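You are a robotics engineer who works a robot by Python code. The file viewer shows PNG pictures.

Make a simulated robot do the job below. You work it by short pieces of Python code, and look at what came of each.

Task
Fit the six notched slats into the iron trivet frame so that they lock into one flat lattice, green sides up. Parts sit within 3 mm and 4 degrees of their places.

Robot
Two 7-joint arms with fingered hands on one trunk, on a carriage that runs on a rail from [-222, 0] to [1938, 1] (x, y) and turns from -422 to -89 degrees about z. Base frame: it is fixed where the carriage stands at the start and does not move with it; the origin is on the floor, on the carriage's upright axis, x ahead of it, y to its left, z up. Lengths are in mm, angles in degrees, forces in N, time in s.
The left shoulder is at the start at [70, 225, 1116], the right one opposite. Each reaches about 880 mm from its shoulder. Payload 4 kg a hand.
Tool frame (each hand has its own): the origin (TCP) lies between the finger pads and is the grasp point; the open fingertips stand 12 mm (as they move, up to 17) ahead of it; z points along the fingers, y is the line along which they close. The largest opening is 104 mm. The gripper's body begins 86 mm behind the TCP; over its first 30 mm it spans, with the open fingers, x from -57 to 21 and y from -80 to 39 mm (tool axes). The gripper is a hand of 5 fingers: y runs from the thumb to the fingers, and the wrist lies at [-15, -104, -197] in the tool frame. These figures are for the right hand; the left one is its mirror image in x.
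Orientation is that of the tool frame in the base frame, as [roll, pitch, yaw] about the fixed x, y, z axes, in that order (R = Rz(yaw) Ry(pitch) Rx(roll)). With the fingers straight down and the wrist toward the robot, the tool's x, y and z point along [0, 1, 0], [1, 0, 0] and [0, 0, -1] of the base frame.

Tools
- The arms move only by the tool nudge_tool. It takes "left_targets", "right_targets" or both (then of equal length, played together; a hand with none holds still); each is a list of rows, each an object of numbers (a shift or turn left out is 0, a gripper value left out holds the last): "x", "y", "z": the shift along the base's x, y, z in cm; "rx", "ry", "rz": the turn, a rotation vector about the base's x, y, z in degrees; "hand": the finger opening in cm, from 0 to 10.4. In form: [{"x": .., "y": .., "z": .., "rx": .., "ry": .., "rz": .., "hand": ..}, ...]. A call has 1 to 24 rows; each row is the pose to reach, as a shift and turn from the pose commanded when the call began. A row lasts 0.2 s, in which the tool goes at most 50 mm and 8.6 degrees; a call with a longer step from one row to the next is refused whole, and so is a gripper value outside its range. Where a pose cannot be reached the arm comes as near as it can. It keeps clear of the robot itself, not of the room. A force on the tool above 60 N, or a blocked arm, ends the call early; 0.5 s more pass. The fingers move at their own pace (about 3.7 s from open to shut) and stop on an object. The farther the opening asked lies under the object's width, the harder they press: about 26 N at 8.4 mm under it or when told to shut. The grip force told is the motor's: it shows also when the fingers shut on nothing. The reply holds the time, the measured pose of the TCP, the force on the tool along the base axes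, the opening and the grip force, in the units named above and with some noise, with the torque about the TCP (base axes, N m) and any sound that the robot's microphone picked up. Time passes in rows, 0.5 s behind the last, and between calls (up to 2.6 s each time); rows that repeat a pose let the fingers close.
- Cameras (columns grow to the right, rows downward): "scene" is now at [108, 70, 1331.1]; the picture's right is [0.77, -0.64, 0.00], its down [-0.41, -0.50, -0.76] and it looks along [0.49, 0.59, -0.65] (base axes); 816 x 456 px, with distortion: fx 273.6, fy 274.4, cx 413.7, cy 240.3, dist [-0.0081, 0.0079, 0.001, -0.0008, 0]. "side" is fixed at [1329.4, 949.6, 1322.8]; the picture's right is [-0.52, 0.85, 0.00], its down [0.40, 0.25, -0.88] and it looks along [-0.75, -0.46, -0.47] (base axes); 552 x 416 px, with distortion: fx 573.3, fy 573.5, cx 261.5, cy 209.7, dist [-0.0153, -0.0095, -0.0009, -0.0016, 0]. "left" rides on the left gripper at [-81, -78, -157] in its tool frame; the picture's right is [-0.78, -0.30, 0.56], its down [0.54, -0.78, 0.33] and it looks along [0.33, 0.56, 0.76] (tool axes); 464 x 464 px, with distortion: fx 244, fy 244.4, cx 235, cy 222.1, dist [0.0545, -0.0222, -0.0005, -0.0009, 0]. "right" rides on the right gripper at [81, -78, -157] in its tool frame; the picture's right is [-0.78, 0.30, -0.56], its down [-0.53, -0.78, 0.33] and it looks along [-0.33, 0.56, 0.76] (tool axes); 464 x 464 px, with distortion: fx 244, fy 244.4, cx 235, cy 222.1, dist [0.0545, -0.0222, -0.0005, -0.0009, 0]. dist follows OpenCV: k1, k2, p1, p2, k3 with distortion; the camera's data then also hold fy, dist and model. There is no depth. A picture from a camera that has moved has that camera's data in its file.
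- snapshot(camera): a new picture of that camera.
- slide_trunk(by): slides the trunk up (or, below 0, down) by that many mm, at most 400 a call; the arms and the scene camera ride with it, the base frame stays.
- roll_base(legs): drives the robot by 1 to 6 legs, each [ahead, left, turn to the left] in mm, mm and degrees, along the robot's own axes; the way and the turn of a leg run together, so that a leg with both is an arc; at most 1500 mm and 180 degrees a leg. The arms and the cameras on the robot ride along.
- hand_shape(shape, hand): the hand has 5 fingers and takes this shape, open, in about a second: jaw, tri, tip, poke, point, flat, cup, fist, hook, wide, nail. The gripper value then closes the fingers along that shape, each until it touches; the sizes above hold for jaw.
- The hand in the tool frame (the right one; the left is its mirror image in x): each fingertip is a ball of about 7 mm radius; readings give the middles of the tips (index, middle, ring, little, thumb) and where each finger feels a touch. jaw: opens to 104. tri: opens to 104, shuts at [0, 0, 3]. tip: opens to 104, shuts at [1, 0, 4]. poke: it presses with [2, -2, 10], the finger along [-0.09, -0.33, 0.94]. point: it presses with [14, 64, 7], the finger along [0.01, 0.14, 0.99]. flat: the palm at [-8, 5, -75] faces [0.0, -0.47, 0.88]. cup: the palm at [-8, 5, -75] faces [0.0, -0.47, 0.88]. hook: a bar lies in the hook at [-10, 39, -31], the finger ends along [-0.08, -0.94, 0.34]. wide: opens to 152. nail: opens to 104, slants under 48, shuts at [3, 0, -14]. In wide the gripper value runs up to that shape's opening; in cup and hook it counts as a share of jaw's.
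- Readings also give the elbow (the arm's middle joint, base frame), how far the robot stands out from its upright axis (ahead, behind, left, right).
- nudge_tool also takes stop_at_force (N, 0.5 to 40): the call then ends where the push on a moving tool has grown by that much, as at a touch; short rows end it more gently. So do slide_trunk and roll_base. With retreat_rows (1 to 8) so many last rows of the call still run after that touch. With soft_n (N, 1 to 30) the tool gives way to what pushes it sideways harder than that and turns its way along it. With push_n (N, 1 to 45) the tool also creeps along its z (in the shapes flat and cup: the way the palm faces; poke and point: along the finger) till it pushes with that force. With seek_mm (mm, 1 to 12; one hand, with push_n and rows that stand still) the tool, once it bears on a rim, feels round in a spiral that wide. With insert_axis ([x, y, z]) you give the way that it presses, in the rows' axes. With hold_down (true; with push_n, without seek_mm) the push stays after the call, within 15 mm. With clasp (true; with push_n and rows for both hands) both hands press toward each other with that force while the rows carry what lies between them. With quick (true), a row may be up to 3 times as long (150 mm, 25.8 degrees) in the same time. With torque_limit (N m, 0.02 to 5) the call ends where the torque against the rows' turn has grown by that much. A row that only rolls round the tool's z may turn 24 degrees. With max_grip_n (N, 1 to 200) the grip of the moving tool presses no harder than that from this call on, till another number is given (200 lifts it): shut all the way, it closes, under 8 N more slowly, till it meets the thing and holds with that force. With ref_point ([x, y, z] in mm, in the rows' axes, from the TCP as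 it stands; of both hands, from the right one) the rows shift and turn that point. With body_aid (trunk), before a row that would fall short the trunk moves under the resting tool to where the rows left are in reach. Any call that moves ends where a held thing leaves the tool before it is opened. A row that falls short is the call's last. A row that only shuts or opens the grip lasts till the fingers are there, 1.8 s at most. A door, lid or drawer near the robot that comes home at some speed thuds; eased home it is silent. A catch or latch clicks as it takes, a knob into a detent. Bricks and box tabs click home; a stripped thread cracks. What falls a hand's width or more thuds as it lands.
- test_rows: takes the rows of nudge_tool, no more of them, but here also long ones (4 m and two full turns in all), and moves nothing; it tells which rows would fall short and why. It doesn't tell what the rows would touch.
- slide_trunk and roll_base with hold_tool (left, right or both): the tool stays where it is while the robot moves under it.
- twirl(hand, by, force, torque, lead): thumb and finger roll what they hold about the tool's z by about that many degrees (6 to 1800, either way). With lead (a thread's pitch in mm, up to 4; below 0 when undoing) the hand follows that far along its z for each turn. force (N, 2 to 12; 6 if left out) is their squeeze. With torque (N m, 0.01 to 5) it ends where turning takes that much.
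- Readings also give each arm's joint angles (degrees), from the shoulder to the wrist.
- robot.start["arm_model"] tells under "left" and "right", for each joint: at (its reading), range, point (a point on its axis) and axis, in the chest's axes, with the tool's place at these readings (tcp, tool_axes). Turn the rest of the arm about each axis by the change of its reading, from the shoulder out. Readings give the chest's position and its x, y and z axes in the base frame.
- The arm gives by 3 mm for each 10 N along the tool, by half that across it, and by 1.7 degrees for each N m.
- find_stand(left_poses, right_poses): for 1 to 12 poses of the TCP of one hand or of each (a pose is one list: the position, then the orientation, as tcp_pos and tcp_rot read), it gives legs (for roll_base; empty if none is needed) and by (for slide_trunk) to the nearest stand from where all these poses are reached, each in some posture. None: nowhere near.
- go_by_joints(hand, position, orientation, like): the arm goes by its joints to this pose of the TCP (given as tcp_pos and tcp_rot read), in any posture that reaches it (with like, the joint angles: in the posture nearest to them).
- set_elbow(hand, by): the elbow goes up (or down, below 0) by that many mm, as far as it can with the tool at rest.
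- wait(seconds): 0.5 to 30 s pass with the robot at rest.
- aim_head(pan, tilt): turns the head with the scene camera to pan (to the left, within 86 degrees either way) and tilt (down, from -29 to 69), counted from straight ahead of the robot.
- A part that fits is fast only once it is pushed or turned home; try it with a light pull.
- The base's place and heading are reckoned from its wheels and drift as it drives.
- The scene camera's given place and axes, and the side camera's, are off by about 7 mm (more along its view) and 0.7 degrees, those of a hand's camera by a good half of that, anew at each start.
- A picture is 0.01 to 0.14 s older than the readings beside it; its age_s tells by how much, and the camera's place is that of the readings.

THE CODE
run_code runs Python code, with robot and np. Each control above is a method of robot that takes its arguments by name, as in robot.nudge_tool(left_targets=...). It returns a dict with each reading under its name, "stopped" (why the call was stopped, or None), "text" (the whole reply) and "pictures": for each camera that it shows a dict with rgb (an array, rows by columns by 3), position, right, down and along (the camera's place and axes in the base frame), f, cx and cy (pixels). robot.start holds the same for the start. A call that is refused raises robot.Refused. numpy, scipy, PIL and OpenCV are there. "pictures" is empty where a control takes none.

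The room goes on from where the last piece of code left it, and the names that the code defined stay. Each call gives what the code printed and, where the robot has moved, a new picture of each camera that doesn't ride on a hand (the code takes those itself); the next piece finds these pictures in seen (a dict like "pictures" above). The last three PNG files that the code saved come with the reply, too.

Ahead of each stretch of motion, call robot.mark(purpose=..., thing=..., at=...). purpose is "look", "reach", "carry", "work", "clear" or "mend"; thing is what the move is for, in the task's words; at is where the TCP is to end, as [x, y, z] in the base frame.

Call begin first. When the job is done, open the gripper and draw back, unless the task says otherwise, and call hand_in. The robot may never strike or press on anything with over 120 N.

Request:
begin()

```text
The code runs in /workdir/runs/start0.
time_s: 0.0
left_tcp_pos: [353.0, 455.9, 1071.5]
left_tcp_rot: [-180.0, 0.0, 90.0]
left_contact_force: [0.6, -0.8, 0.3]
left_torque: [0.0, -0.02, 0.01]
left_grip_width: 103.7
left_grip_force: 0.0
left_shape: jaw
left_fingertips: [[-6.0, 58.2, 3.9], [10.8, 59.4, 3.6], [27.7, 60.2, 0.0], [43.5, 56.2, -19.0], [-0.1, -58.2, 2.3]]
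left_joint angles: [-11.2, 71.1, 60.2, 124.9, 85.5, -105.6, 18.8]
left_elbow: [61.2, 553.8, 1022.1]
right_tcp_pos: [581.6, 89.1, 1071.3]
right_tcp_rot: [-180.0, 0.1, 89.9]
right_contact_force: [-0.4, 0.4, 0.7]
right_torque: [-0.05, 0.0, -0.02]
right_grip_width: 103.7
right_grip_force: 0.1
right_shape: jaw
right_fingertips: [[7.0, 57.7, 3.2], [-10.8, 59.4, 4.3], [-28.4, 59.6, 0.2], [-42.6, 57.3, -18.7], [0.1, -59.4, 1.6]]
right_joint angles: [103.4, 4.0, -80.8, 81.1, -114.4, 93.2, -105.5]
right_elbow: [400.4, -229.5, 1198.2]
trunk travel left (down, up): [-611.0, 329.0]
robot x, y, heading: [-4.1, 0.6, 0.2]
stands out: [2158.0, 442.0, 619.0, 293.0]
chest position: [0.6, 0.3, 1116.4]
chest axes: [[1.0, 0.0, 0.0], [0.0, 1.0, 0.0], [0.0, 0.0, 1.0]]
head pan, tilt: [50.4, 40.5]
at 0 s; pictures: scene, side
```

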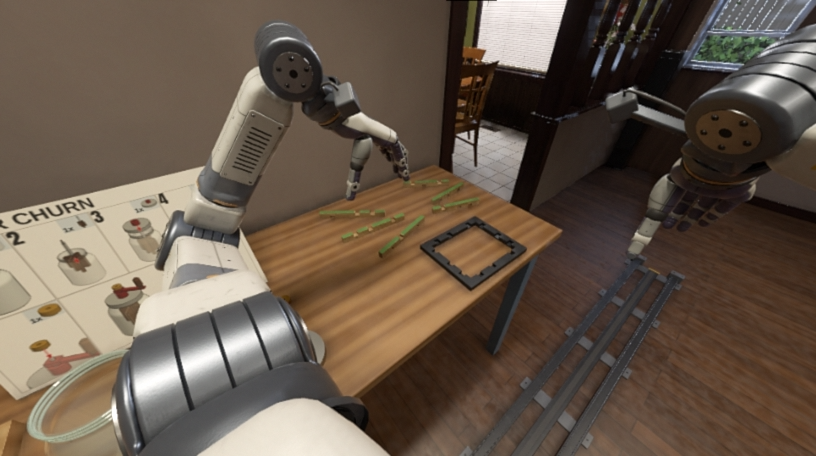

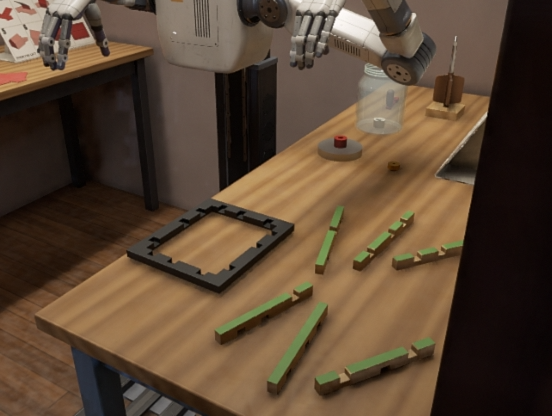

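```python
import cv2, json
from PIL import Image
S=robot.start
print(S.keys())
for k,v in S['pictures'].items():
    print(k,{a:(b if a!='rgb' else b.shape) for a,b in v.items()})
print(S['arm_model'])
def save(img,name,scale=1,box=None):
    a=img
    if box: a=a[box[1]:box[3],box[0]:box[2]]
    a=cv2.resize(np.ascontiguousarray(a),None,fx=scale,fy=scale,interpolation=cv2.INTER_CUBIC)
    Image.fromarray(a).save(name)
save(S['pictures']['side']['rgb'],'a.png',4,(110,180,480,410))
save(S['pictures']['scene']['rgb'],'b.png',5,(300,160,570,310))
L=robot.snapshot(camera='left')
print(L.keys())
save(L['pictures']['left']['rgb'],'c.png',2)
```

```text
dict_keys(['stopped', 'text', 'time_s', 'left_tcp_pos', 'left_tcp_rot', 'left_contact_force', 'left_torque', 'left_grip_width', 'left_grip_force', 'left_shape', 'left_fingertips', 'left_joint angles', 'left_elbow', 'right_tcp_pos', 'right_tcp_rot', 'right_contact_force', 'right_torque', 'right_grip_width', 'right_grip_force', 'right_shape', 'right_fingertips', 'right_joint angles', 'right_elbow', 'trunk travel left (down, up)', 'robot x, y, heading', 'stands out', 'chest position', 'chest axes', 'head pan, tilt', 'pictures', 'arm_model'])
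scene {'position': array([ 108. ,   70. , 1331.1]), 'right': array([ 0.7701, -0.6379,  0.    ]), 'down': array([-0.4142, -0.5001, -0.7605]), 'along': array([ 0.4851,  0.5857, -0.6494]), 'f': 273.6, 'cx': 413.7, 'cy': 240.3, 'fy': 274.4, 'dist': array([-0.0081,  0.0079,  0.001 , -0.0008,  0.    ]), 'model': 'radial', 'age_s': 0.021, 'rgb': (456, 816, 3)}
right {'position': array([ 504. ,  171.2, 1227.9]), 'right': array([ 0.2956, -0.776 ,  0.5572]), 'down': array([-0.7774, -0.5344, -0.3318]), 'along': array([ 0.5553, -0.3351, -0.7612]), 'f': 244.0, 'cx': 235.0, 'cy': 222.1, 'fy': 244.4, 'dist': array([ 0.0545, -0.0222, -0.0005, -0.0009,  0.    ]), 'model': 'radial', 'age_s': 0.038, 'rgb': (464, 464, 3)}
left {'position': array([ 274.2,  374.8, 1227.3]), 'right': array([-0.296 , -0.7755, -0.5576]), 'down': array([-0.7774,  0.5348, -0.331 ]), 'along': array([ 0.555 ,  0.3356, -0.7612]), 'f': 244.0, 'cx': 235.0, 'cy': 222.1, 'fy': 244.4, 'dist': array([ 0.0545, -0.0222, -0.0005, -0.0009,  0.    ]), 'model': 'radial', 'age_s': 0.018, 'rgb': (464, 464, 3)}
side {'position': array([1329.4,  949.6, 1322.8]), 'right': array([-0.5218,  0.853 ,  0.    ]), 'down': array([ 0.4024,  0.2461, -0.8818]), 'along': array([-0.7522, -0.4601, -0.4717]), 'f': 573.3, 'cx': 261.5, 'cy': 209.7, 'fy': 573.5, 'dist': array([-0.0153, -0.0095, -0.0009, -0.0016,  0.    ]), 'model': 'radial', 'age_s': 0.041, 'rgb': (416, 552, 3)}
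{'left': {'at': [-11.24, 71.06, 60.22, 124.94, 85.48, -105.55, 18.82], 'range': [[-66.0, 170.0], [-23.0, 147.0], [-147.0, 147.0], [2.0, 144.0], [-164.0, 164.0], [-115.0, 115.0], [-172.0, 172.0]], 'point': [[70.0, 155.0, 0.0], [70.0, 225.0, 0.0], [63.5, 321.5, -32.5], [61.4, 552.2, -94.0], [125.8, 539.1, -13.0], [249.2, 471.5, 153.0], [282.3, 471.5, 109.1]], 'axis': [[0.0, -1.0, 0.0], [0.9808, 0.0, -0.1949], [0.0633, -0.9459, 0.3183], [0.7597, -0.1612, -0.63], [-0.5668, 0.3109, -0.763], [-0.258, -0.9465, -0.194], [-0.6018, 0.0004, 0.7986]], 'slides': [False, False, False, False, False, False, False], 'tcp': [353.6, 456.4, -44.2], 'tool_axes': [[0.0004, 1.0, -0.0002], [1.0, -0.0004, 0.0], [0.0, -0.0002, -1.0]]}, 'right': {'at': [103.37, 4.0, -80.79, 81.11, -114.45, 93.19, -105.49], 'range': [[-66.0, 170.0], [-23.0, 147.0], [-147.0, 147.0], [2.0, 144.0], [-164.0, 164.0], [-115.0, 115.0], [-172.0, 172.0]], 'point': [[70.0, -155.0, 0.0], [70.0, -225.0, 0.0], [169.0, -232.1, 23.5], [400.6, -229.0, 81.9], [438.0, -134.9, 106.9], [477.1, 74.4, 151.6], [510.2, 74.5, 107.6]], 'axis': [[0.0, -1.0, 0.0], [0.2312, 0.0, -0.9729], [0.9705, -0.0697, 0.2307], [-0.2391, -0.1597, 0.9578], [0.1795, 0.9621, 0.2053], [-0.7697, 0.2673, -0.5797], [0.6017, 0.0004, -0.7987]], 'slides': [False, False, False, False, False, False, False], 'tcp': [581.5, 89.5, -45.7], 'tool_axes': [[-0.0001, 1.0, 0.0004], [1.0, 0.0001, -0.0002], [-0.0002, 0.0004, -1.0]]}}
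dict_keys(['stopped', 'text', 'taken', 'pictures'])
at 0 s; pictures: a.png, b.png, c.png
```

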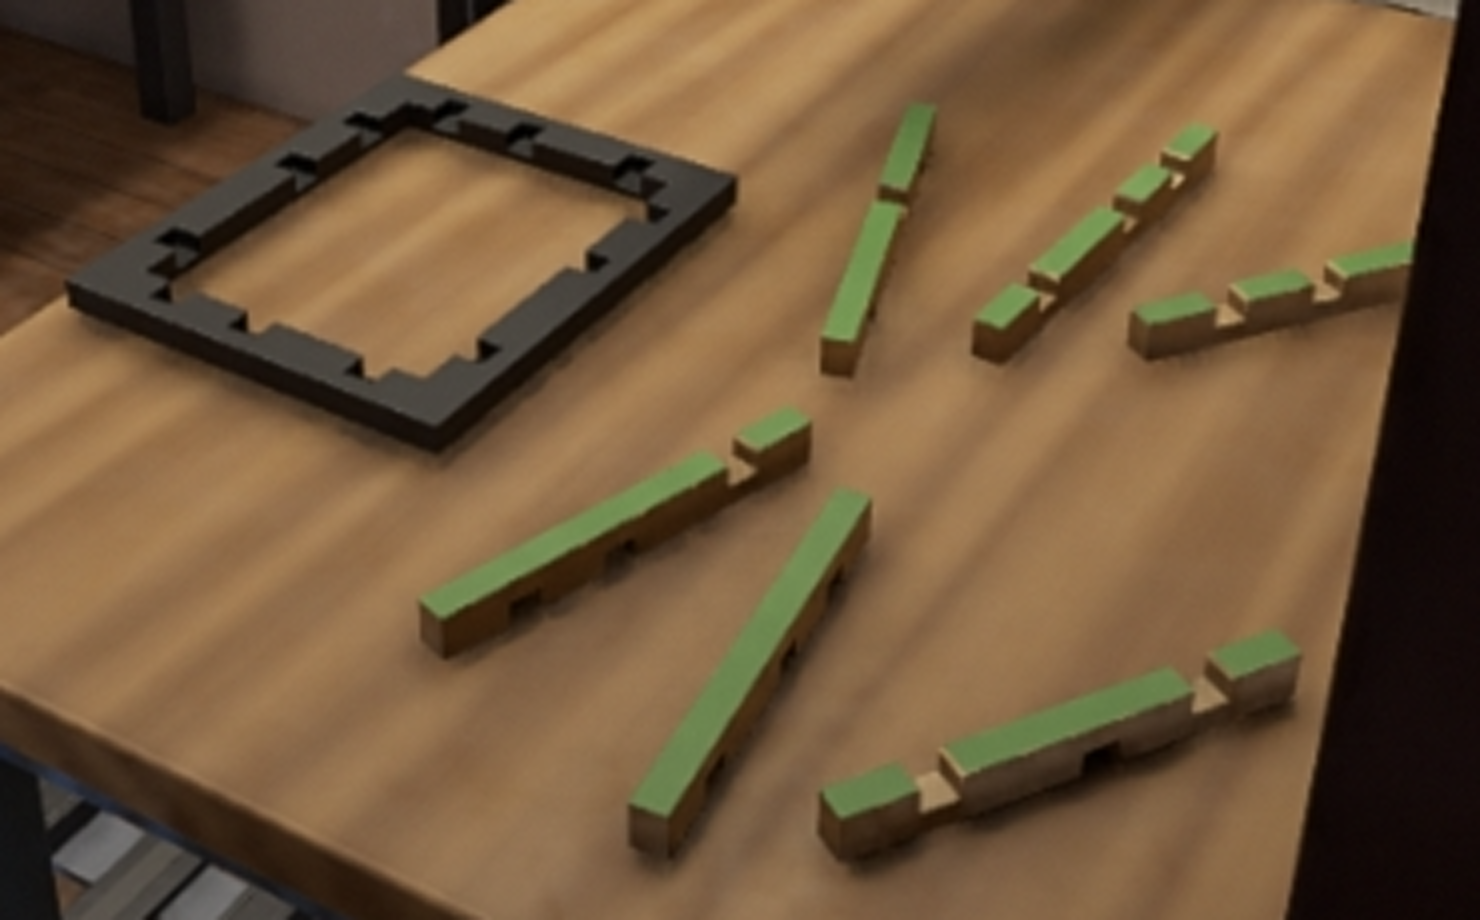

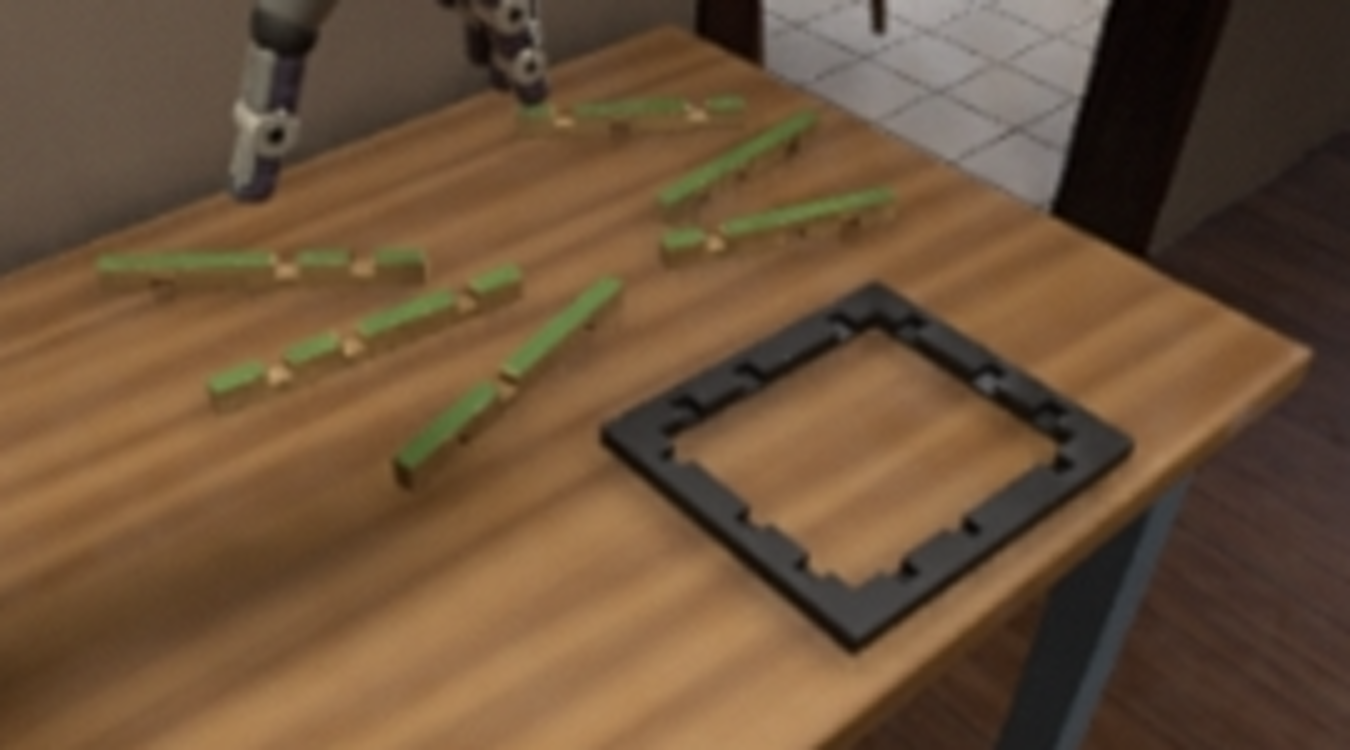

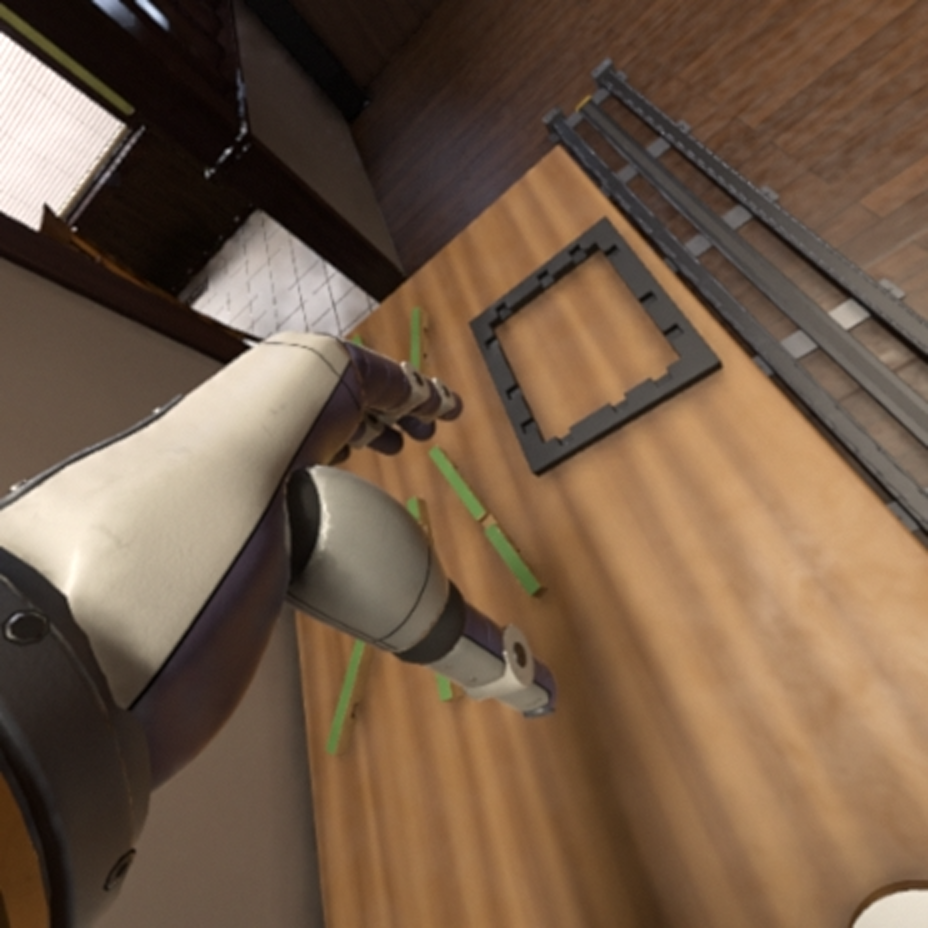

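```python
from scipy.spatial.transform import Rotation as Rot
from scipy.optimize import least_squares
np.set_printoptions(precision=1,suppress=True,linewidth=160)
def Kd(c): return np.array([[c['f'],0,c['cx']],[0,c['fy'],c['cy']],[0,0,1.]]),np.array(c['dist'],float)
def Rc(c):
    M=np.array([c['right'],c['down'],c['along']],float)
    u,s,vt=np.linalg.svd(M); return u@vt
def ray(c,uv):
    K,d=Kd(c)
    p=cv2.undistortPointsIter(np.array(uv,float).reshape(-1,1,2),K,d,None,None,(3,50,1e-9)).reshape(-1,2)
    v=np.c_[p,np.ones(len(p))]@Rc(c)
    return v/np.linalg.norm(v,axis=1)[:,None]
def proj(c,P):
    P=np.array(P,float).reshape(-1,3)
    q=(P-c['position'])@Rc(c).T
    x=q[:,0]/q[:,2];y=q[:,1]/q[:,2];k1,k2,p1,p2,k3=c['dist']
    r2=x*x+y*y; f=1+k1*r2+k2*r2*r2+k3*r2**3
    xd=x*f+2*p1*x*y+p2*(r2+2*x*x); yd=y*f+p1*(r2+2*y*y)+2*p2*x*y
    return np.c_[c['f']*xd+c['cx'],c['fy']*yd+c['cy']]
def onz(c,uv,z):
    v=ray(c,uv); t=(z-c['position'][2])/v[:,2]
    return c['position']+v*t[:,None]
def tri(obs):
    A=np.zeros((3,3));b=np.zeros(3)
    for c,uv in obs:
        v=ray(c,uv)[0];M=np.eye(3)-np.outer(v,v);A+=M;b+=M@c['position']
    P=np.linalg.solve(A,b)
    return P,[np.round(proj(c,P)[0]-np.array(uv),1) for c,uv in obs]
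def un(p,s,o=(0,0)): return ((p[0]+.5)/s-.5+o[0],(p[1]+.5)/s-.5+o[1])
P0=S['pictures']; sd=P0['side']; sc=P0['scene']; lf=P0['left']
for n,a,b,c in [('A',(405,75),(855,637),(721,363)),('B',(737,177),(603,430),(536,471)),('C',(438,430),(875,282),(470,323)),('D',(68,287),(1133,440),(606,218))]:
    print(n,tri([(sd,un(a,4,(110,180))),(sc,un(b,5,(300,160))),(lf,un(c,2))]))
for n,a,b in [('1a',(922,105),(403,462)),('1b',(838,340),(610,282)),('2a',(1203,127),(212,385)),('2b',(988,322),(517,270)),('3b',(1138,313),(422,256)),('4a',(798,412),(665,238)),('4b',(430,607),(890,192)),('5a',(853,492),(665,198)),('5b',(650,810),(812,115)),('6a',(1288,640),(522,115)),('6b',(830,802),(742,102))]:
    print(n,tri([(sd,un(a,4,(110,180))),(sc,un(b,5,(300,160)))]))
print('table corner',tri([(sd,(36,316)),(sc,un((1312,348),5,(300,160))),(lf,un((558,146),2))]))
save(P0['right']['rgb'],'c.png',2)
```

```text
A (array([501.9, 318.6, 798.3]), [array([-2. , -1.4]), array([1.1, 0.6]), array([-2.7,  3.7])])
B (array([507.8, 513.8, 798.3]), [array([-1.8, -0.9]), array([2. , 0.7]), array([-2.5,  3.7])])
C (array([743.1, 510.6, 798.9]), [array([-1.7, -1.4]), array([1.4, 0.7]), array([-1.8,  2.6])])
D (array([738.2, 312.9, 797.6]), [array([-1.6, -1.8]), array([1. , 0.8]), array([-1.9,  2.8])])
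1a (array([399.2, 565.3, 801.2]), [array([ 1.7, -0.7]), array([1.2, 0.6])])
1b (array([605.5, 622.9, 800.3]), [array([ 2.6, -0.8]), array([1.3, 0.5])])
2a (array([348.2, 691.2, 802.4]), [array([ 2.4, -1.5]), array([1.5, 1. ])])
2b (array([563.9, 670.8, 802.5]), [array([ 2.3, -0.9]), array([1.1, 0.6])])
3b (array([523.7, 722.3, 803.1]), [array([ 2.9, -1.4]), array([1.4, 0.8])])
4a (array([665. , 634.4, 804.4]), [array([ 2.5, -0.6]), array([1.1, 0.4])])
4b (array([833.8, 578. , 802.9]), [array([ 2. , -0.1]), array([0.7, 0.1])])
5a (array([700., 674., 804.]), [array([ 1.8, -0.5]), array([0.7, 0.3])])
5b (array([875. , 691.3, 802.6]), [array([ 2.9, -0.4]), array([0.9, 0.2])])
6a (array([695.8, 835.6, 803.4]), [array([ 1.9, -0.9]), array([0.6, 0.4])])
6b (array([844.3, 738.2, 804.6]), [array([ 3.2, -0.7]), array([1. , 0.3])])
table corner (array([925.1, 298.9, 780.1]), [array([-3.7, -2.7]), array([0.1, 0.7]), array([-1.4,  2.7])])
at 0 s; pictures: c.png
```

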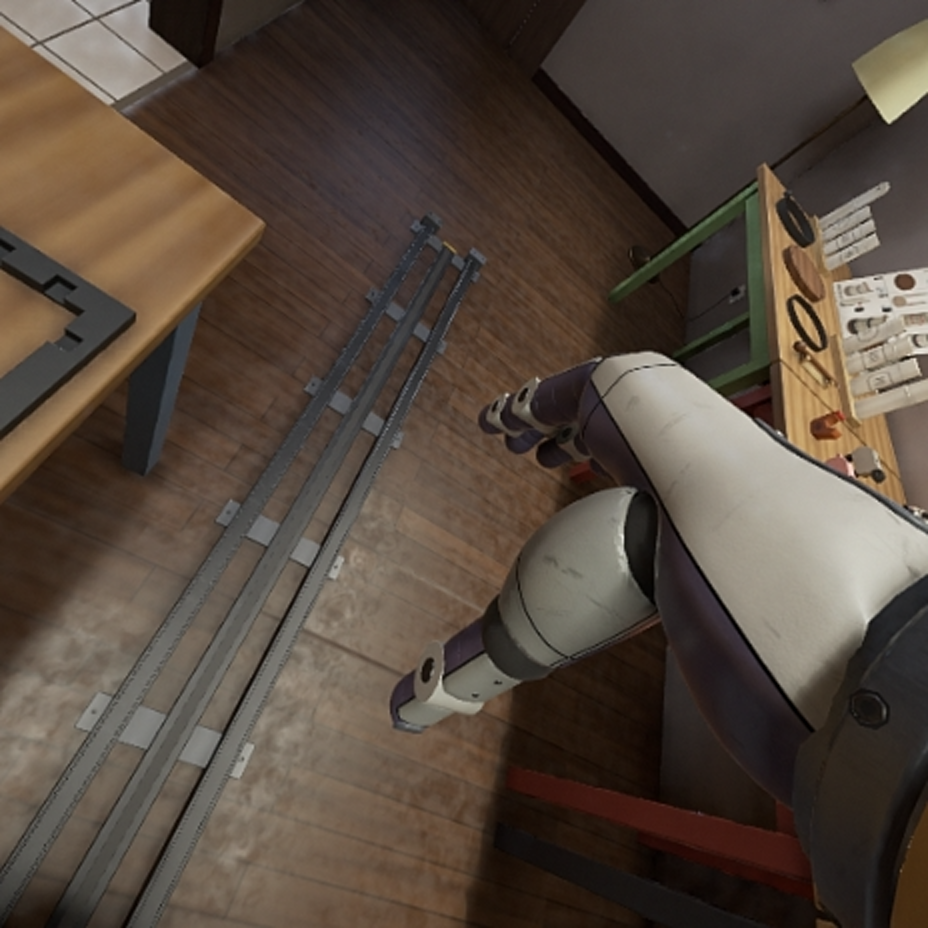

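```python
def snap(cam,n=4):
    acc=None;cs=[]
    for i in range(n):
        c=robot.snapshot(camera=cam)['pictures'][cam]; cs.append(c)
    o=dict(cs[-1]); o['img']=np.mean([c['rgb'].astype(np.float32) for c in cs],0)
    o['rgb']=np.clip(o['img']+.5,0,255).astype(np.uint8)
    for k in ('position','right','down','along'): o[k]=np.mean([c[k] for c in cs],0)
    o['cam']=cam; o['pstd']=np.std([c['position'] for c in cs],0)
    return o
import time
t=time.time()
sd=snap('side',8); sc=snap('scene',8); lf=snap('left',8); rt=snap('right',8)
print(time.time()-t, lf['pstd'], sc['pstd'], lf['position'])
def gam(a,g=0.7): return (255*(np.clip(a,0,255)/255.)**g).astype(np.uint8)
save(gam(sd['img']),'a.png',7,(200,275,445,400))
save(gam(sd['img'],.55),'b.png',8,(120,190,300,300))
save(gam(sc['img']),'c.png',9,(310,170,490,265))
```

```text
26.259997367858887 [0. 0. 0.] [0. 0. 0.] [ 274.2  374.8 1227.3]
at 0 s; pictures: a.png, b.png, c.png
```

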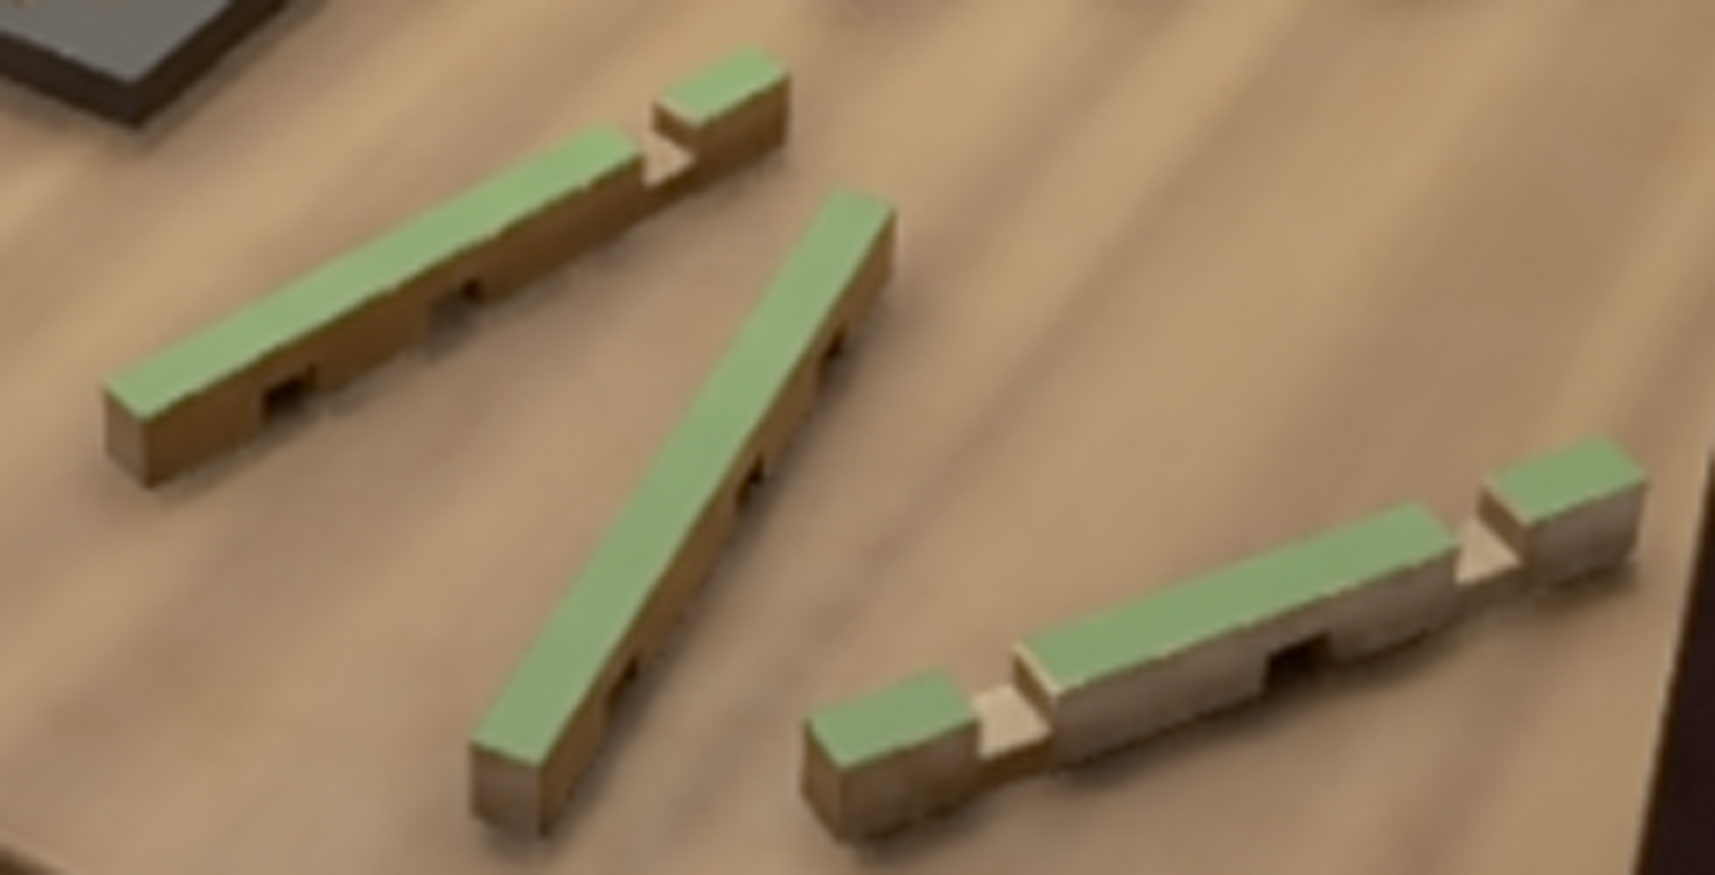

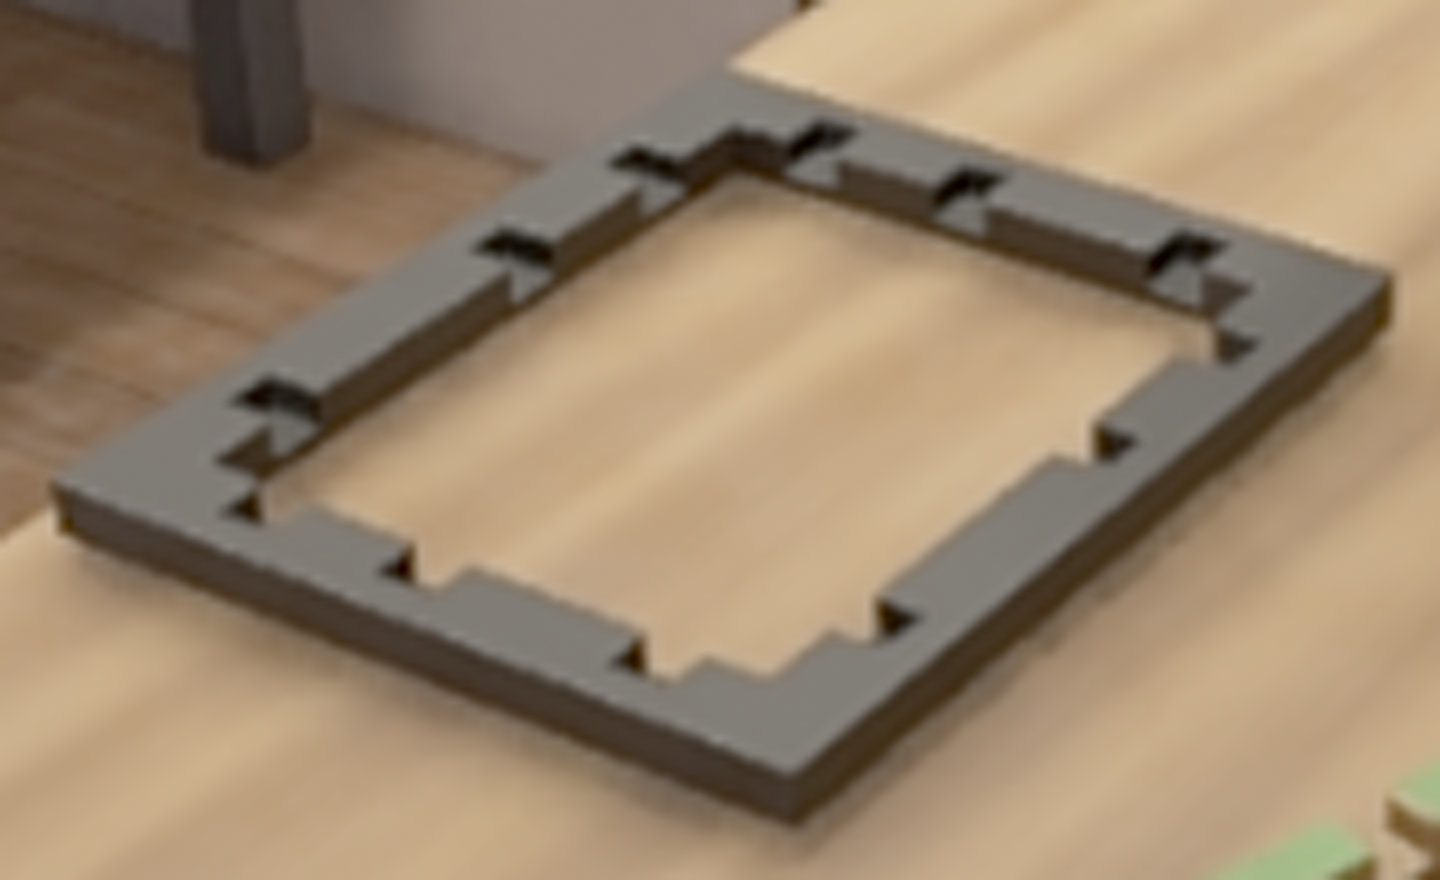

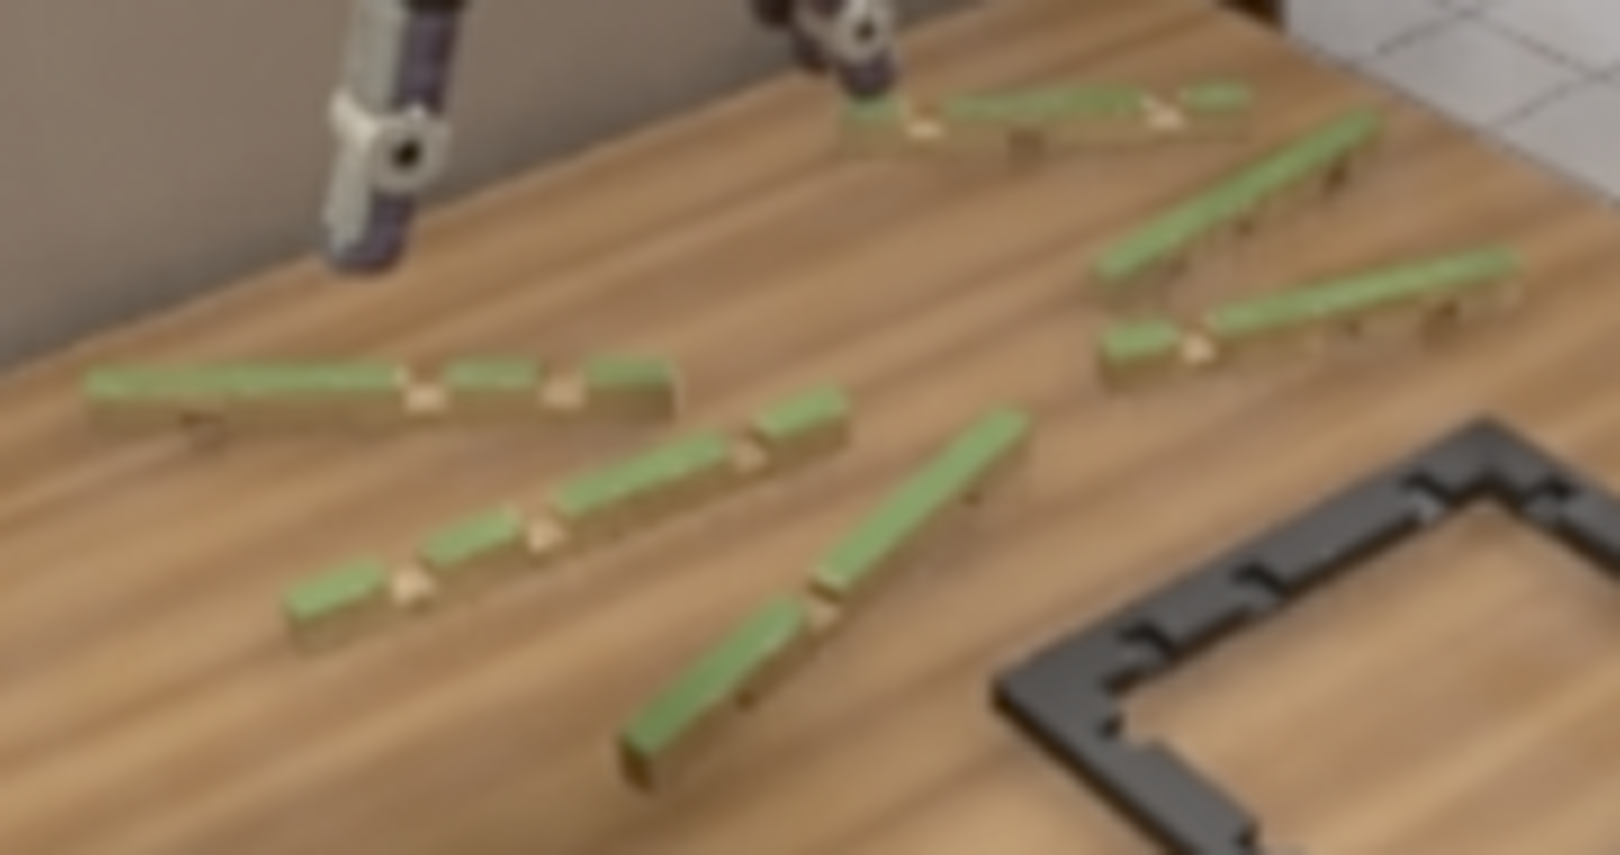

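```python
def along_edge(c,a,b,pts,z,s,o):
    A=onz(c,un(a,s,o),z)[0];B=onz(c,un(b,s,o),z)[0];d=(B-A);Ln=np.linalg.norm(d);d/=Ln
    n=np.cross(d,[0,0,1]);out=[]
    for p in pts:
        v=ray(c,un(p,s,o))[0];t=(A-c['position'])@n/(v@n);P=c['position']+t*v
        out.append((round((P-A)@d,1),round(P[2]-z,1)))
    print(A,B,round(Ln,1),round(np.degrees(np.arctan2(d[1],d[0])),1),[tuple(map(float,x)) for x in out])
o=(200,275)
print('4');along_edge(sd,(143,418),(790,72),[(148,488),(262,391),(318,362),(430,305),(482,277),(643,153),(692,125),(695,158)],803,7,o)
print('5');along_edge(sd,(538,765),(895,207),[(540,838),(610,690),(640,650),(738,490),(765,450),(820,360),(845,325)],803,7,o)
print('6');along_edge(sd,(840,770),(1647,477),[(840,845),(980,717),(1055,692),(1265,655),(1335,630),(1460,545),(1527,522),(1050,735)],803,7,o)
print('width',np.linalg.norm(onz(sd,un((472,740),7,o),803)-onz(sd,un((538,765),7,o),803)))
o=(310,170)
print('1');along_edge(sc,(650,750),(1030,415),[(745,695),(815,605),(850,575),(975,492),(650,790)],802,9,o)
print('2');along_edge(sc,(297,620),(848,405),[(410,590),(545,540),(752,462)],802,9,o)
print('3');along_edge(sc,(85,400),(672,385),[(195,420),(425,405),(565,400)],802,9,o)
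o=(120,190)
Fp=onz(sd,[un(p,8,o) for p in [(715,65),(1395,275),(793,775),(52,485),(738,125),(1255,288),(768,678),(215,462),(815,118),(860,130),(960,165),(1007,178),(1182,233),(1230,248),(640,143),(607,163),(507,225),(470,248),(272,375),(228,402)]],798)
e1=Fp[3]-Fp[0];e1/=np.linalg.norm(e1);e2=np.cross([0,0,1],e1)
print(np.c_[(Fp-Fp[0])@e1,(Fp-Fp[0])@e2])
# other things on the table
print('jar base',onz(sd,[(379,127)],783),'lid',onz(sd,[(340,152)],783),'paddle',onz(sd,[(445,113)],783),'card',onz(sd,[(436,178)],783))
print('jar top',tri([(sd,(385,66)),(sc,(92,392))]))
print('table back corner',onz(sc,[(434,165)],783))
```

```text
4
[838.2 582.7 803. ] [669.4 638.1 803. ] 177.7 161.8 [(0.5, -18.0), (29.3, -9.2), (43.8, -9.5), (73.5, -10.5), (87.8, -10.5), (133.4, -0.6), (147.9, -0.1), (149.2, -9.6)]
5
[877.5 694.8 803. ] [701.1 679.  803. ] 177.1 -174.9 [(1.4, -19.0), (31.3, -9.5), (45.0, -11.5), (92.2, -10.2), (106.2, -10.9), (135.6, -10.1), (149.7, -11.4)]
6
[851.  740.6 803. ] [702.2 839.3 803. ] 178.6 146.4 [(1.1, -18.6), (28.6, 0.6), (44.4, 0.1), (91.1, -10.0), (106.9, -10.2), (134.2, 0.0), (149.9, -0.3), (44.3, -10.3)]
width 13.002250872452624
1
[399.  562.7 802. ] [610.  622.3 802. ] 219.3 15.8 [(47.4, -11.8), (86.5, -0.2), (106.4, -0.6), (183.1, -13.0), (-1.9, -15.9)]
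2
[344.3 690.1 802. ] [562.1 670.3 802. ] 218.7 -5.2 [(40.2, -5.8), (91.8, -7.1), (176.6, -8.6)]
3
[345.1 854.5 802. ] [519.2 722.7 802. ] 218.4 -37.1 [(38.7, -10.3), (125.2, -6.2), (177.8, -5.6)]
[[  0.    0. ]
 [  1.6 198. ]
 [235.4 196.3]
 [235.2  -0. ]
 [ 23.1  24.4]
 [ 24.2 173.7]
 [211.4 172.6]
 [209.5  23.1]
 [  9.9  38.3]
 [  9.1  51.3]
 [ 11.   82.3]
 [ 10.4  95.6]
 [ 11.  145.6]
 [ 11.1 159. ]
 [ 43.5   9.9]
 [ 56.    9.5]
 [ 93.2   8.9]
 [106.5   8.7]
 [175.2   8.7]
 [189.2   8.4]]
jar base [[-108.5  447.3  783. ]] lid [[111.2 430.9 783. ]] paddle [[-323.   568.7  783. ]] card [[137.6 677.3 783. ]]
jar top (array([-118. ,  445.2,  949.5]), [array([ 0.6, -0.7]), array([1.9, 0.8])])
table back corner [[924.8 911.  783. ]]
at 0 s; pictures: none, as the robot has not moved
```

```python
AM=S['arm_model']
def rod(a,t):
    K=np.array([[0,-a[2],a[1]],[a[2],0,-a[0]],[-a[1],a[0],0]]);return np.eye(3)+np.sin(t)*K+(1-np.cos(t))*K@K
AMn={h:dict(at=np.array(AM[h]['at']),pt=np.array(AM[h]['point']),ax=np.array([np.array(a)/np.linalg.norm(a) for a in AM[h]['axis']]),rg=np.array(AM[h]['range']),tcp=np.array(AM[h]['tcp']),R=np.array(AM[h]['tool_axes']).T) for h in AM}
def fk(h,q,full=False):
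    m=AMn[h];R=np.eye(3);t=np.zeros(3);pts=[];axs=[]
    for i in range(7):
        pts.append(R@m['pt'][i]+t);axs.append(R@m['ax'][i])
        r=rod(m['ax'][i],np.radians(q[i]-m['at'][i]))
        t=t+R@(m['pt'][i]-r@m['pt'][i]);R=R@r
    if full: return R@m['tcp']+t,R@m['R'],np.array(pts),np.array(axs)
    return R@m['tcp']+t,R@m['R']
def Rz(a): return rod([0,0,1],np.radians(a))
def Rpsi(psi): return Rz(psi)@np.array([[0,1,0],[1,0,0],[0,0,-1.]])
def ik(h,p,R,q0,it=60,null=0.15):
    q=np.array(q0,float);rg=AMn[h]['rg'];mid=rg.mean(1);half=(rg[:,1]-rg[:,0])/2
    for k in range(it):
        P,Q,pts,axs=fk(h,q,True)
        e=np.r_[(p-P)/300,Rot.from_matrix(R@Q.T).as_rotvec()]
        J=np.r_[np.cross(axs,P-pts).T/300,axs.T]
        Ji=J.T@np.linalg.inv(J@J.T+1e-3*np.eye(6))
        g=-((q-mid)/half)**5*(null if k<it-6 else 0)
        dq=Ji@e+(np.eye(7)-Ji@J)@g
        dq*=min(1,.3/np.abs(dq).max())
        q=np.clip(q+np.degrees(dq),rg[:,0],rg[:,1])
    P,Q,pts,axs=fk(h,q,True)
    err=np.linalg.norm(p-P)+300*np.linalg.norm(Rot.from_matrix(R@Q.T).as_rotvec())
    return q,err,np.min(np.minimum(q-rg[:,0],rg[:,1]-q)),pts[3]
jobs=[('2','left',(478,678),85,(643,408),89),('3','left',(415,802),53,(643,363),-91),('1','left',(526,600),106,(643,470),89),
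('6','right',(792,775),56,(686,438),179),('4','right',(732,612),72,(554,440),-1),('4b','right',(732,612),252,(554,440),179),('4c','left',(732,612),72,(554,440),-1),('5','right',(811,685),95,(604,440),179)]
def evalstand(bx,hd,cz,verbose=True):
    Rb=Rz(hd);c=np.array([bx,0,cz]);res=[]
    for n,h,a,pa,b,pb in jobs:
        q=np.array([20,40,0,80,0,0,0.]);ms=[]
        for i,s in enumerate(np.linspace(0,1,6)):
            p=np.r_[np.array(a)*(1-s)+np.array(b)*s,800];psi=pa*(1-s)+pb*s
            q,e,m,el=ik(h,Rb.T@(p-c),Rb.T@Rpsi(psi),q,80 if i in(0,5) else 25)
            ms.append(m if e<2 else -e)
            if verbose and i in(0,5): print('  ',n,h,q,round(e,1),Rb@el+c)
        res.append((n,round(ms[0]),round(min(ms)),round(ms[-1])))
    return res
for bx,hd,cz in [(620,90,1116),(620,90,1216),(620,90,1316),(500,75,1216),(750,105,1216),(500,90,1216),(720,90,1216)]:
    print(bx,hd,cz,evalstand(bx,hd,cz,False))
evalstand(620,90,1250)
```

```text
620 90 1116 [('2', 38, 14, 16), ('3', -15, -1929, -1382), ('1', 18, 11, 13), ('6', 21, 21, 32), ('4', 18, -268, -268), ('4b', -3, -3, 11), ('4c', 24, 24, 33), ('5', 40, 37, 37)]
620 90 1216 [('2', 37, 24, 24), ('3', -53, -2003, -1557), ('1', 30, 26, 26), ('6', 16, 16, 41), ('4', 30, -122, -122), ('4b', -32, -727, -139), ('4c', 21, 21, 42), ('5', 41, 41, 46)]
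620 90 1316 [('2', 33, 32, 32), ('3', -125, -125, 27), ('1', 29, 29, 32), ('6', -59, -2046, -1377), ('4', 29, -3, -3), ('4b', -72, -72, 32), ('4c', 15, 15, 56), ('5', 36, 36, 44)]
500 75 1216 [('2', 37, 19, 19), ('3', 33, 29, 29), ('1', 26, 21, 21), ('6', -62, -1572, -1021), ('4', 31, -60, -60), ('4b', -96, -880, -880), ('4c', 20, 20, 37), ('5', 34, 34, 47)]
750 105 1216 [('2', 33, 28, 28), ('3', -155, -155, 21), ('1', 31, 31, 36), ('6', 20, 20, 37), ('4', 26, -98, -98), ('4b', 12, 12, 18), ('4c', 21, 21, 47), ('5', 39, 39, 46)]
500 90 1216 [('2', 28, 18, 18), ('3', -58, -1906, -1438), ('1', 22, 20, 20), ('6', 25, 25, 41), ('4', 36, -39, -39), ('4b', -28, -28, 29), ('4c', -24, -24, 46), ('5', 53, 41, 41)]
720 90 1216 [('2', 47, 20, 20), ('3', -73, -73, 26), ('1', 35, 29, 29), ('6', -27, -27, 46), ('4', 24, -160, -160), ('4b', -58, -58, 19), ('4c', 32, 32, 42), ('5', 33, 33, 36)]
   2 left [ 35.9  12.8 -32.8  68.5  14.7 -59.8  22.5] 0.0 [330.4 279.6 989.5]
   2 left [  8.1   7.  -53.4 109.3 -18.6 -85.8  51.7] 0.0 [369.7 129.6 915.7]
   3 left [ 66.    3.9 -58.4   2.   93.8 -44.2 -60.6] 73.8 [ 388.8  385.2 1121.3]
   3 left [  60.8    7.9  -94.7   77.4   98.1  -88.7 -111.7] 0.0 [ 368.1  365.6 1083.1]
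   1 left [ 25.4   6.8 -35.   84.4  -8.5 -77.7  50.7] 0.0 [366.1 230.3 950.9]
   1 left [ 21.2   9.3 -57.  100.6  -8.  -83.8  57.1] 0.0 [356.6 202.5 938.6]
   6 right [ 66.8  -8.4  15.3   2.  -53.7 -45.1  62.9] 12.7 [ 800.8  387.5 1134.8]
   6 right [  94.    23.3 -145.3   98.7   -6.2    7.6   80.4] 0.0 [ 968.9  387.2 1255.9]
   4 right [ 26.2   7.  -32.8  82.6  -8.4 -77.   50.3] 0.0 [875.8 234.9 953.5]
   4 right [  22.9  -23.   -37.6   61.4  -35.5 -115.   125.5] 72.2 [700.9 204.4 972.1]
   4b right [ 70.5   2.1 -98.4  20.8 -65.8  96.8  35. ] 49.3 [ 837.9  390.1 1133.7]
   4b right [  37.1   16.8  -63.3   89.9 -119.9   62.1  145.5] 0.0 [926.4 276.7 991.8]
   4c left [ 46.3  -3.5 -64.1  60.6  14.8 -59.3  43.5] 0.0 [ 433.5  320.7 1022.8]
   4c left [ 40.7  37.7 -67.8  97.5  77.3 -55.9 -46. ] 0.0 [ 202.   258.6 1042.3]
   5 right [ 35.8  16.3 -29.5  67.4  19.1 -58.1  16.8] 0.0 [931.1 276.5 993.2]
   5 right [ 37.6  24.8 -63.9  94.2  65.2 -60.2 -36.9] 0.0 [ 971.5  269.7 1004.8]
at 0 s; pictures: none, as the robot has not moved
```

```python
def marg(h,q):
    rg=AMn[h]['rg'];return np.min(np.minimum(q-rg[:,0],rg[:,1]-q))
def evaljob(job,bx,hd,cz,verbose=False):
    n,h,a,pa,b,pb=job
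    Rb=Rz(hd);c=np.array([bx,0,cz]);q=np.array([40,20,-40,70,10,-50,10.]);ms=[]
    for i,s in enumerate(np.linspace(0,1,4)):
        p=np.r_[np.array(a)*(1-s)+np.array(b)*s,800];psi=pa*(1-s)+pb*s
        q[3]=max(q[3],45)
        q,e,m,el=ik(h,Rb.T@(p-c),Rb.T@Rpsi(psi),q,30 if i in(0,3) else 16)
        m=min(m,q[3]-15)
        ms.append(m if e<2 else -min(e,99))
        if verbose: print('  ',n,h,q,round(e,1),Rb@el+c)
    return round(min(ms))
jobs=[('2','left',(464,685),85,(631,408),89),('3','left',(429,799),53,(631,363),-91),('1','left',(514,600),106,(631,470),89),
('6','right',(785,775),56,(686,433),179),('6L','left',(785,775),56,(686,433),179),('4R','right',(736,610),72,(554,435),-1),('4Rb','right',(736,610),252,(554,435),179),('4L','left',(736,610),72,(554,435),-1),('5','right',(806,684),95,(604,435),179),('5L','left',(806,684),95,(604,435),179)]
t=time.time()
for hd in (75,82,90):
  for bx in (480,540,600):
    for cz in (1116,1190):
        print(hd,bx,cz,[(j[0],evaljob(j,bx,hd,cz)) for j in jobs])
print(time.time()-t)
```

```text
75 480 1116 [('2', 0), ('3', 23), ('1', 8), ('6', -23), ('6L', -99), ('4R', -99), ('4Rb', -68), ('4L', 16), ('5', 38), ('5L', -99)]
75 480 1190 [('2', 14), ('3', 25), ('1', 18), ('6', -42), ('6L', -99), ('4R', -76), ('4Rb', -85), ('4L', 15), ('5', 35), ('5L', -99)]
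75 540 1116 [('2', -7), ('3', 23), ('1', 8), ('6', -29), ('6L', -99), ('4R', -99), ('4Rb', -67), ('4L', 24), ('5', 34), ('5L', -99)]
75 540 1190 [('2', 15), ('3', 25), ('1', 19), ('6', -41), ('6L', -99), ('4R', -99), ('4Rb', -83), ('4L', 23), ('5', 32), ('5L', -99)]
75 600 1116 [('2', -18), ('3', 23), ('1', 6), ('6', -34), ('6L', -99), ('4R', -99), ('4Rb', -71), ('4L', 21), ('5', 29), ('5L', -99)]
75 600 1190 [('2', 16), ('3', 25), ('1', 20), ('6', -48), ('6L', -99), ('4R', -99), ('4Rb', -87), ('4L', 28), ('5', 27), ('5L', -92)]
82 480 1116 [('2', 1), ('3', 20), ('1', 8), ('6', 9), ('6L', -99), ('4R', -99), ('4Rb', -32), ('4L', 9), ('5', 37), ('5L', -99)]
82 480 1190 [('2', 14), ('3', 1), ('1', 19), ('6', -11), ('6L', -99), ('4R', -66), ('4Rb', -50), ('4L', 7), ('5', 44), ('5L', -99)]
82 540 1116 [('2', 0), ('3', 22), ('1', 8), ('6', 9), ('6L', -99), ('4R', -99), ('4Rb', -30), ('4L', 17), ('5', 39), ('5L', -99)]
82 540 1190 [('2', 15), ('3', 9), ('1', 19), ('6', -12), ('6L', -99), ('4R', -99), ('4Rb', -48), ('4L', 16), ('5', 41), ('5L', -99)]
82 600 1116 [('2', 0), ('3', 21), ('1', 8), ('6', 0), ('6L', -99), ('4R', -99), ('4Rb', -34), ('4L', 25), ('5', 38), ('5L', -99)]
82 600 1190 [('2', 16), ('3', 9), ('1', 21), ('6', -21), ('6L', -99), ('4R', -99), ('4Rb', -56), ('4L', 24), ('5', 36), ('5L', -99)]
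90 480 1116 [('2', 4), ('3', -21), ('1', 12), ('6', 31), ('6L', -99), ('4R', -99), ('4Rb', -3), ('4L', -41), ('5', 31), ('5L', -99)]
90 480 1190 [('2', 15), ('3', -40), ('1', 16), ('6', 21), ('6L', -99), ('4R', -55), ('4Rb', -15), ('4L', -99), ('5', 37), ('5L', -99)]
90 540 1116 [('2', 3), ('3', -8), ('1', 10), ('6', 30), ('6L', -99), ('4R', -99), ('4Rb', 1), ('4L', 9), ('5', 32), ('5L', -99)]
90 540 1190 [('2', 16), ('3', -38), ('1', 21), ('6', 21), ('6L', -99), ('4R', -99), ('4Rb', -13), ('4L', 7), ('5', 38), ('5L', -99)]
90 600 1116 [('2', 3), ('3', -6), ('1', 10), ('6', 25), ('6L', -99), ('4R', -99), ('4Rb', 2), ('4L', 17), ('5', 34), ('5L', -99)]
90 600 1190 [('2', 18), ('3', -36), ('1', 22), ('6', 17), ('6L', -99), ('4R', -99), ('4Rb', -17), ('4L', 16), ('5', 40), ('5L', -99)]
4.365529298782349
at 0 s; pictures: none, as the robot has not moved
```

```python
IM={}   # all pictures kept for measuring
IM['sd0']=sd;IM['sc0']=sc;IM['lf0']=lf;IM['rt0']=rt
robot.mark(purpose="reach",thing="slats and trivet frame",at=[131,410,1146])
r=robot.roll_base(legs=[[544,0,0],[0,0,83]])
print(r['text'])
if not r['stopped']:
    r=robot.slide_trunk(by=75)
    r=robot.aim_head(pan=-3,tilt=52)
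    print(r['text'])
```

```text
time_s: 6.8
left_tcp_pos: [130.9, 406.2, 1071.6]
left_tcp_rot: [180.0, 0.0, 173.2]
left_contact_force: [-0.5, 0.1, 0.0]
left_torque: [0.01, 0.01, 0.02]
left_grip_width: 103.7
left_grip_force: 0.0
left_shape: jaw
left_fingertips: [[-6.0, 58.2, 3.9], [10.8, 59.4, 3.6], [27.7, 60.2, 0.0], [43.5, 56.2, -19.0], [-0.1, -58.2, 2.3]]
left_joint angles: [-11.2, 71.1, 60.2, 124.9, 85.5, -105.5, 18.8]
left_elbow: [1.5, 127.8, 1022.1]
right_tcp_pos: [522.4, 589.0, 1069.7]
right_tcp_rot: [180.0, 0.0, 173.3]
right_contact_force: [-0.7, -0.3, -1.1]
right_torque: [0.01, 0.0, 0.0]
right_grip_width: 103.7
right_grip_force: 0.0
right_shape: jaw
right_fingertips: [[7.0, 57.7, 3.2], [-10.8, 59.4, 4.3], [-28.4, 59.6, 0.2], [-42.6, 57.3, -18.7], [0.1, -59.4, 1.6]]
right_joint angles: [103.4, 4.0, -80.8, 81.1, -114.5, 93.2, -105.5]
right_elbow: [817.2, 373.0, 1195.4]
trunk travel left (down, up): [-611.0, 329.0]
robot x, y, heading: [542.7, 1.5, 83.4]
stands out: [658.0, 243.0, 993.0, 1619.0]
chest position: [543.8, 0.1, 1115.1]
chest axes: [[0.1185, 0.993, -0.0001], [-0.993, 0.1185, 0.0002], [0.0003, 0.0001, 1.0]]
head pan, tilt: [50.4, 40.5]
time_s: 10.0
left_tcp_pos: [131.8, 405.3, 1146.3]
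left_tcp_rot: [180.0, 0.0, 173.2]
left_contact_force: [-0.7, 0.5, 0.4]
left_torque: [0.01, 0.01, -0.01]
left_grip_width: 103.7
left_grip_force: 0.0
left_shape: jaw
left_fingertips: [[-6.0, 58.2, 3.9], [10.8, 59.4, 3.6], [27.7, 60.2, 0.0], [43.5, 56.2, -19.0], [-0.1, -58.2, 2.3]]
left_joint angles: [-11.2, 70.9, 60.1, 125.0, 85.4, -105.5, 18.8]
left_elbow: [1.9, 126.4, 1096.0]
right_tcp_pos: [522.5, 588.8, 1145.2]
right_tcp_rot: [180.0, 0.0, 173.3]
right_contact_force: [0.6, 0.3, 0.7]
right_torque: [-0.01, -0.02, -0.03]
right_grip_width: 103.7
right_grip_force: 0.1
right_shape: jaw
right_fingertips: [[7.0, 57.7, 3.2], [-10.8, 59.4, 4.3], [-28.4, 59.6, 0.2], [-42.6, 57.3, -18.7], [0.1, -59.4, 1.6]]
right_joint angles: [103.2, 4.0, -80.7, 81.2, -114.6, 93.2, -105.5]
right_elbow: [818.5, 372.5, 1272.0]
trunk travel left (down, up): [-686.0, 254.0]
robot x, y, heading: [542.6, 1.5, 83.4]
stands out: [658.0, 243.0, 993.0, 1619.0]
chest position: [542.7, 1.4, 1191.7]
chest axes: [[0.1182, 0.993, 0.0], [-0.993, 0.1182, 0.0], [0.0, 0.0, 1.0]]
head pan, tilt: [-3.0, 52.0]
at 10 s; pictures: scene, side
```

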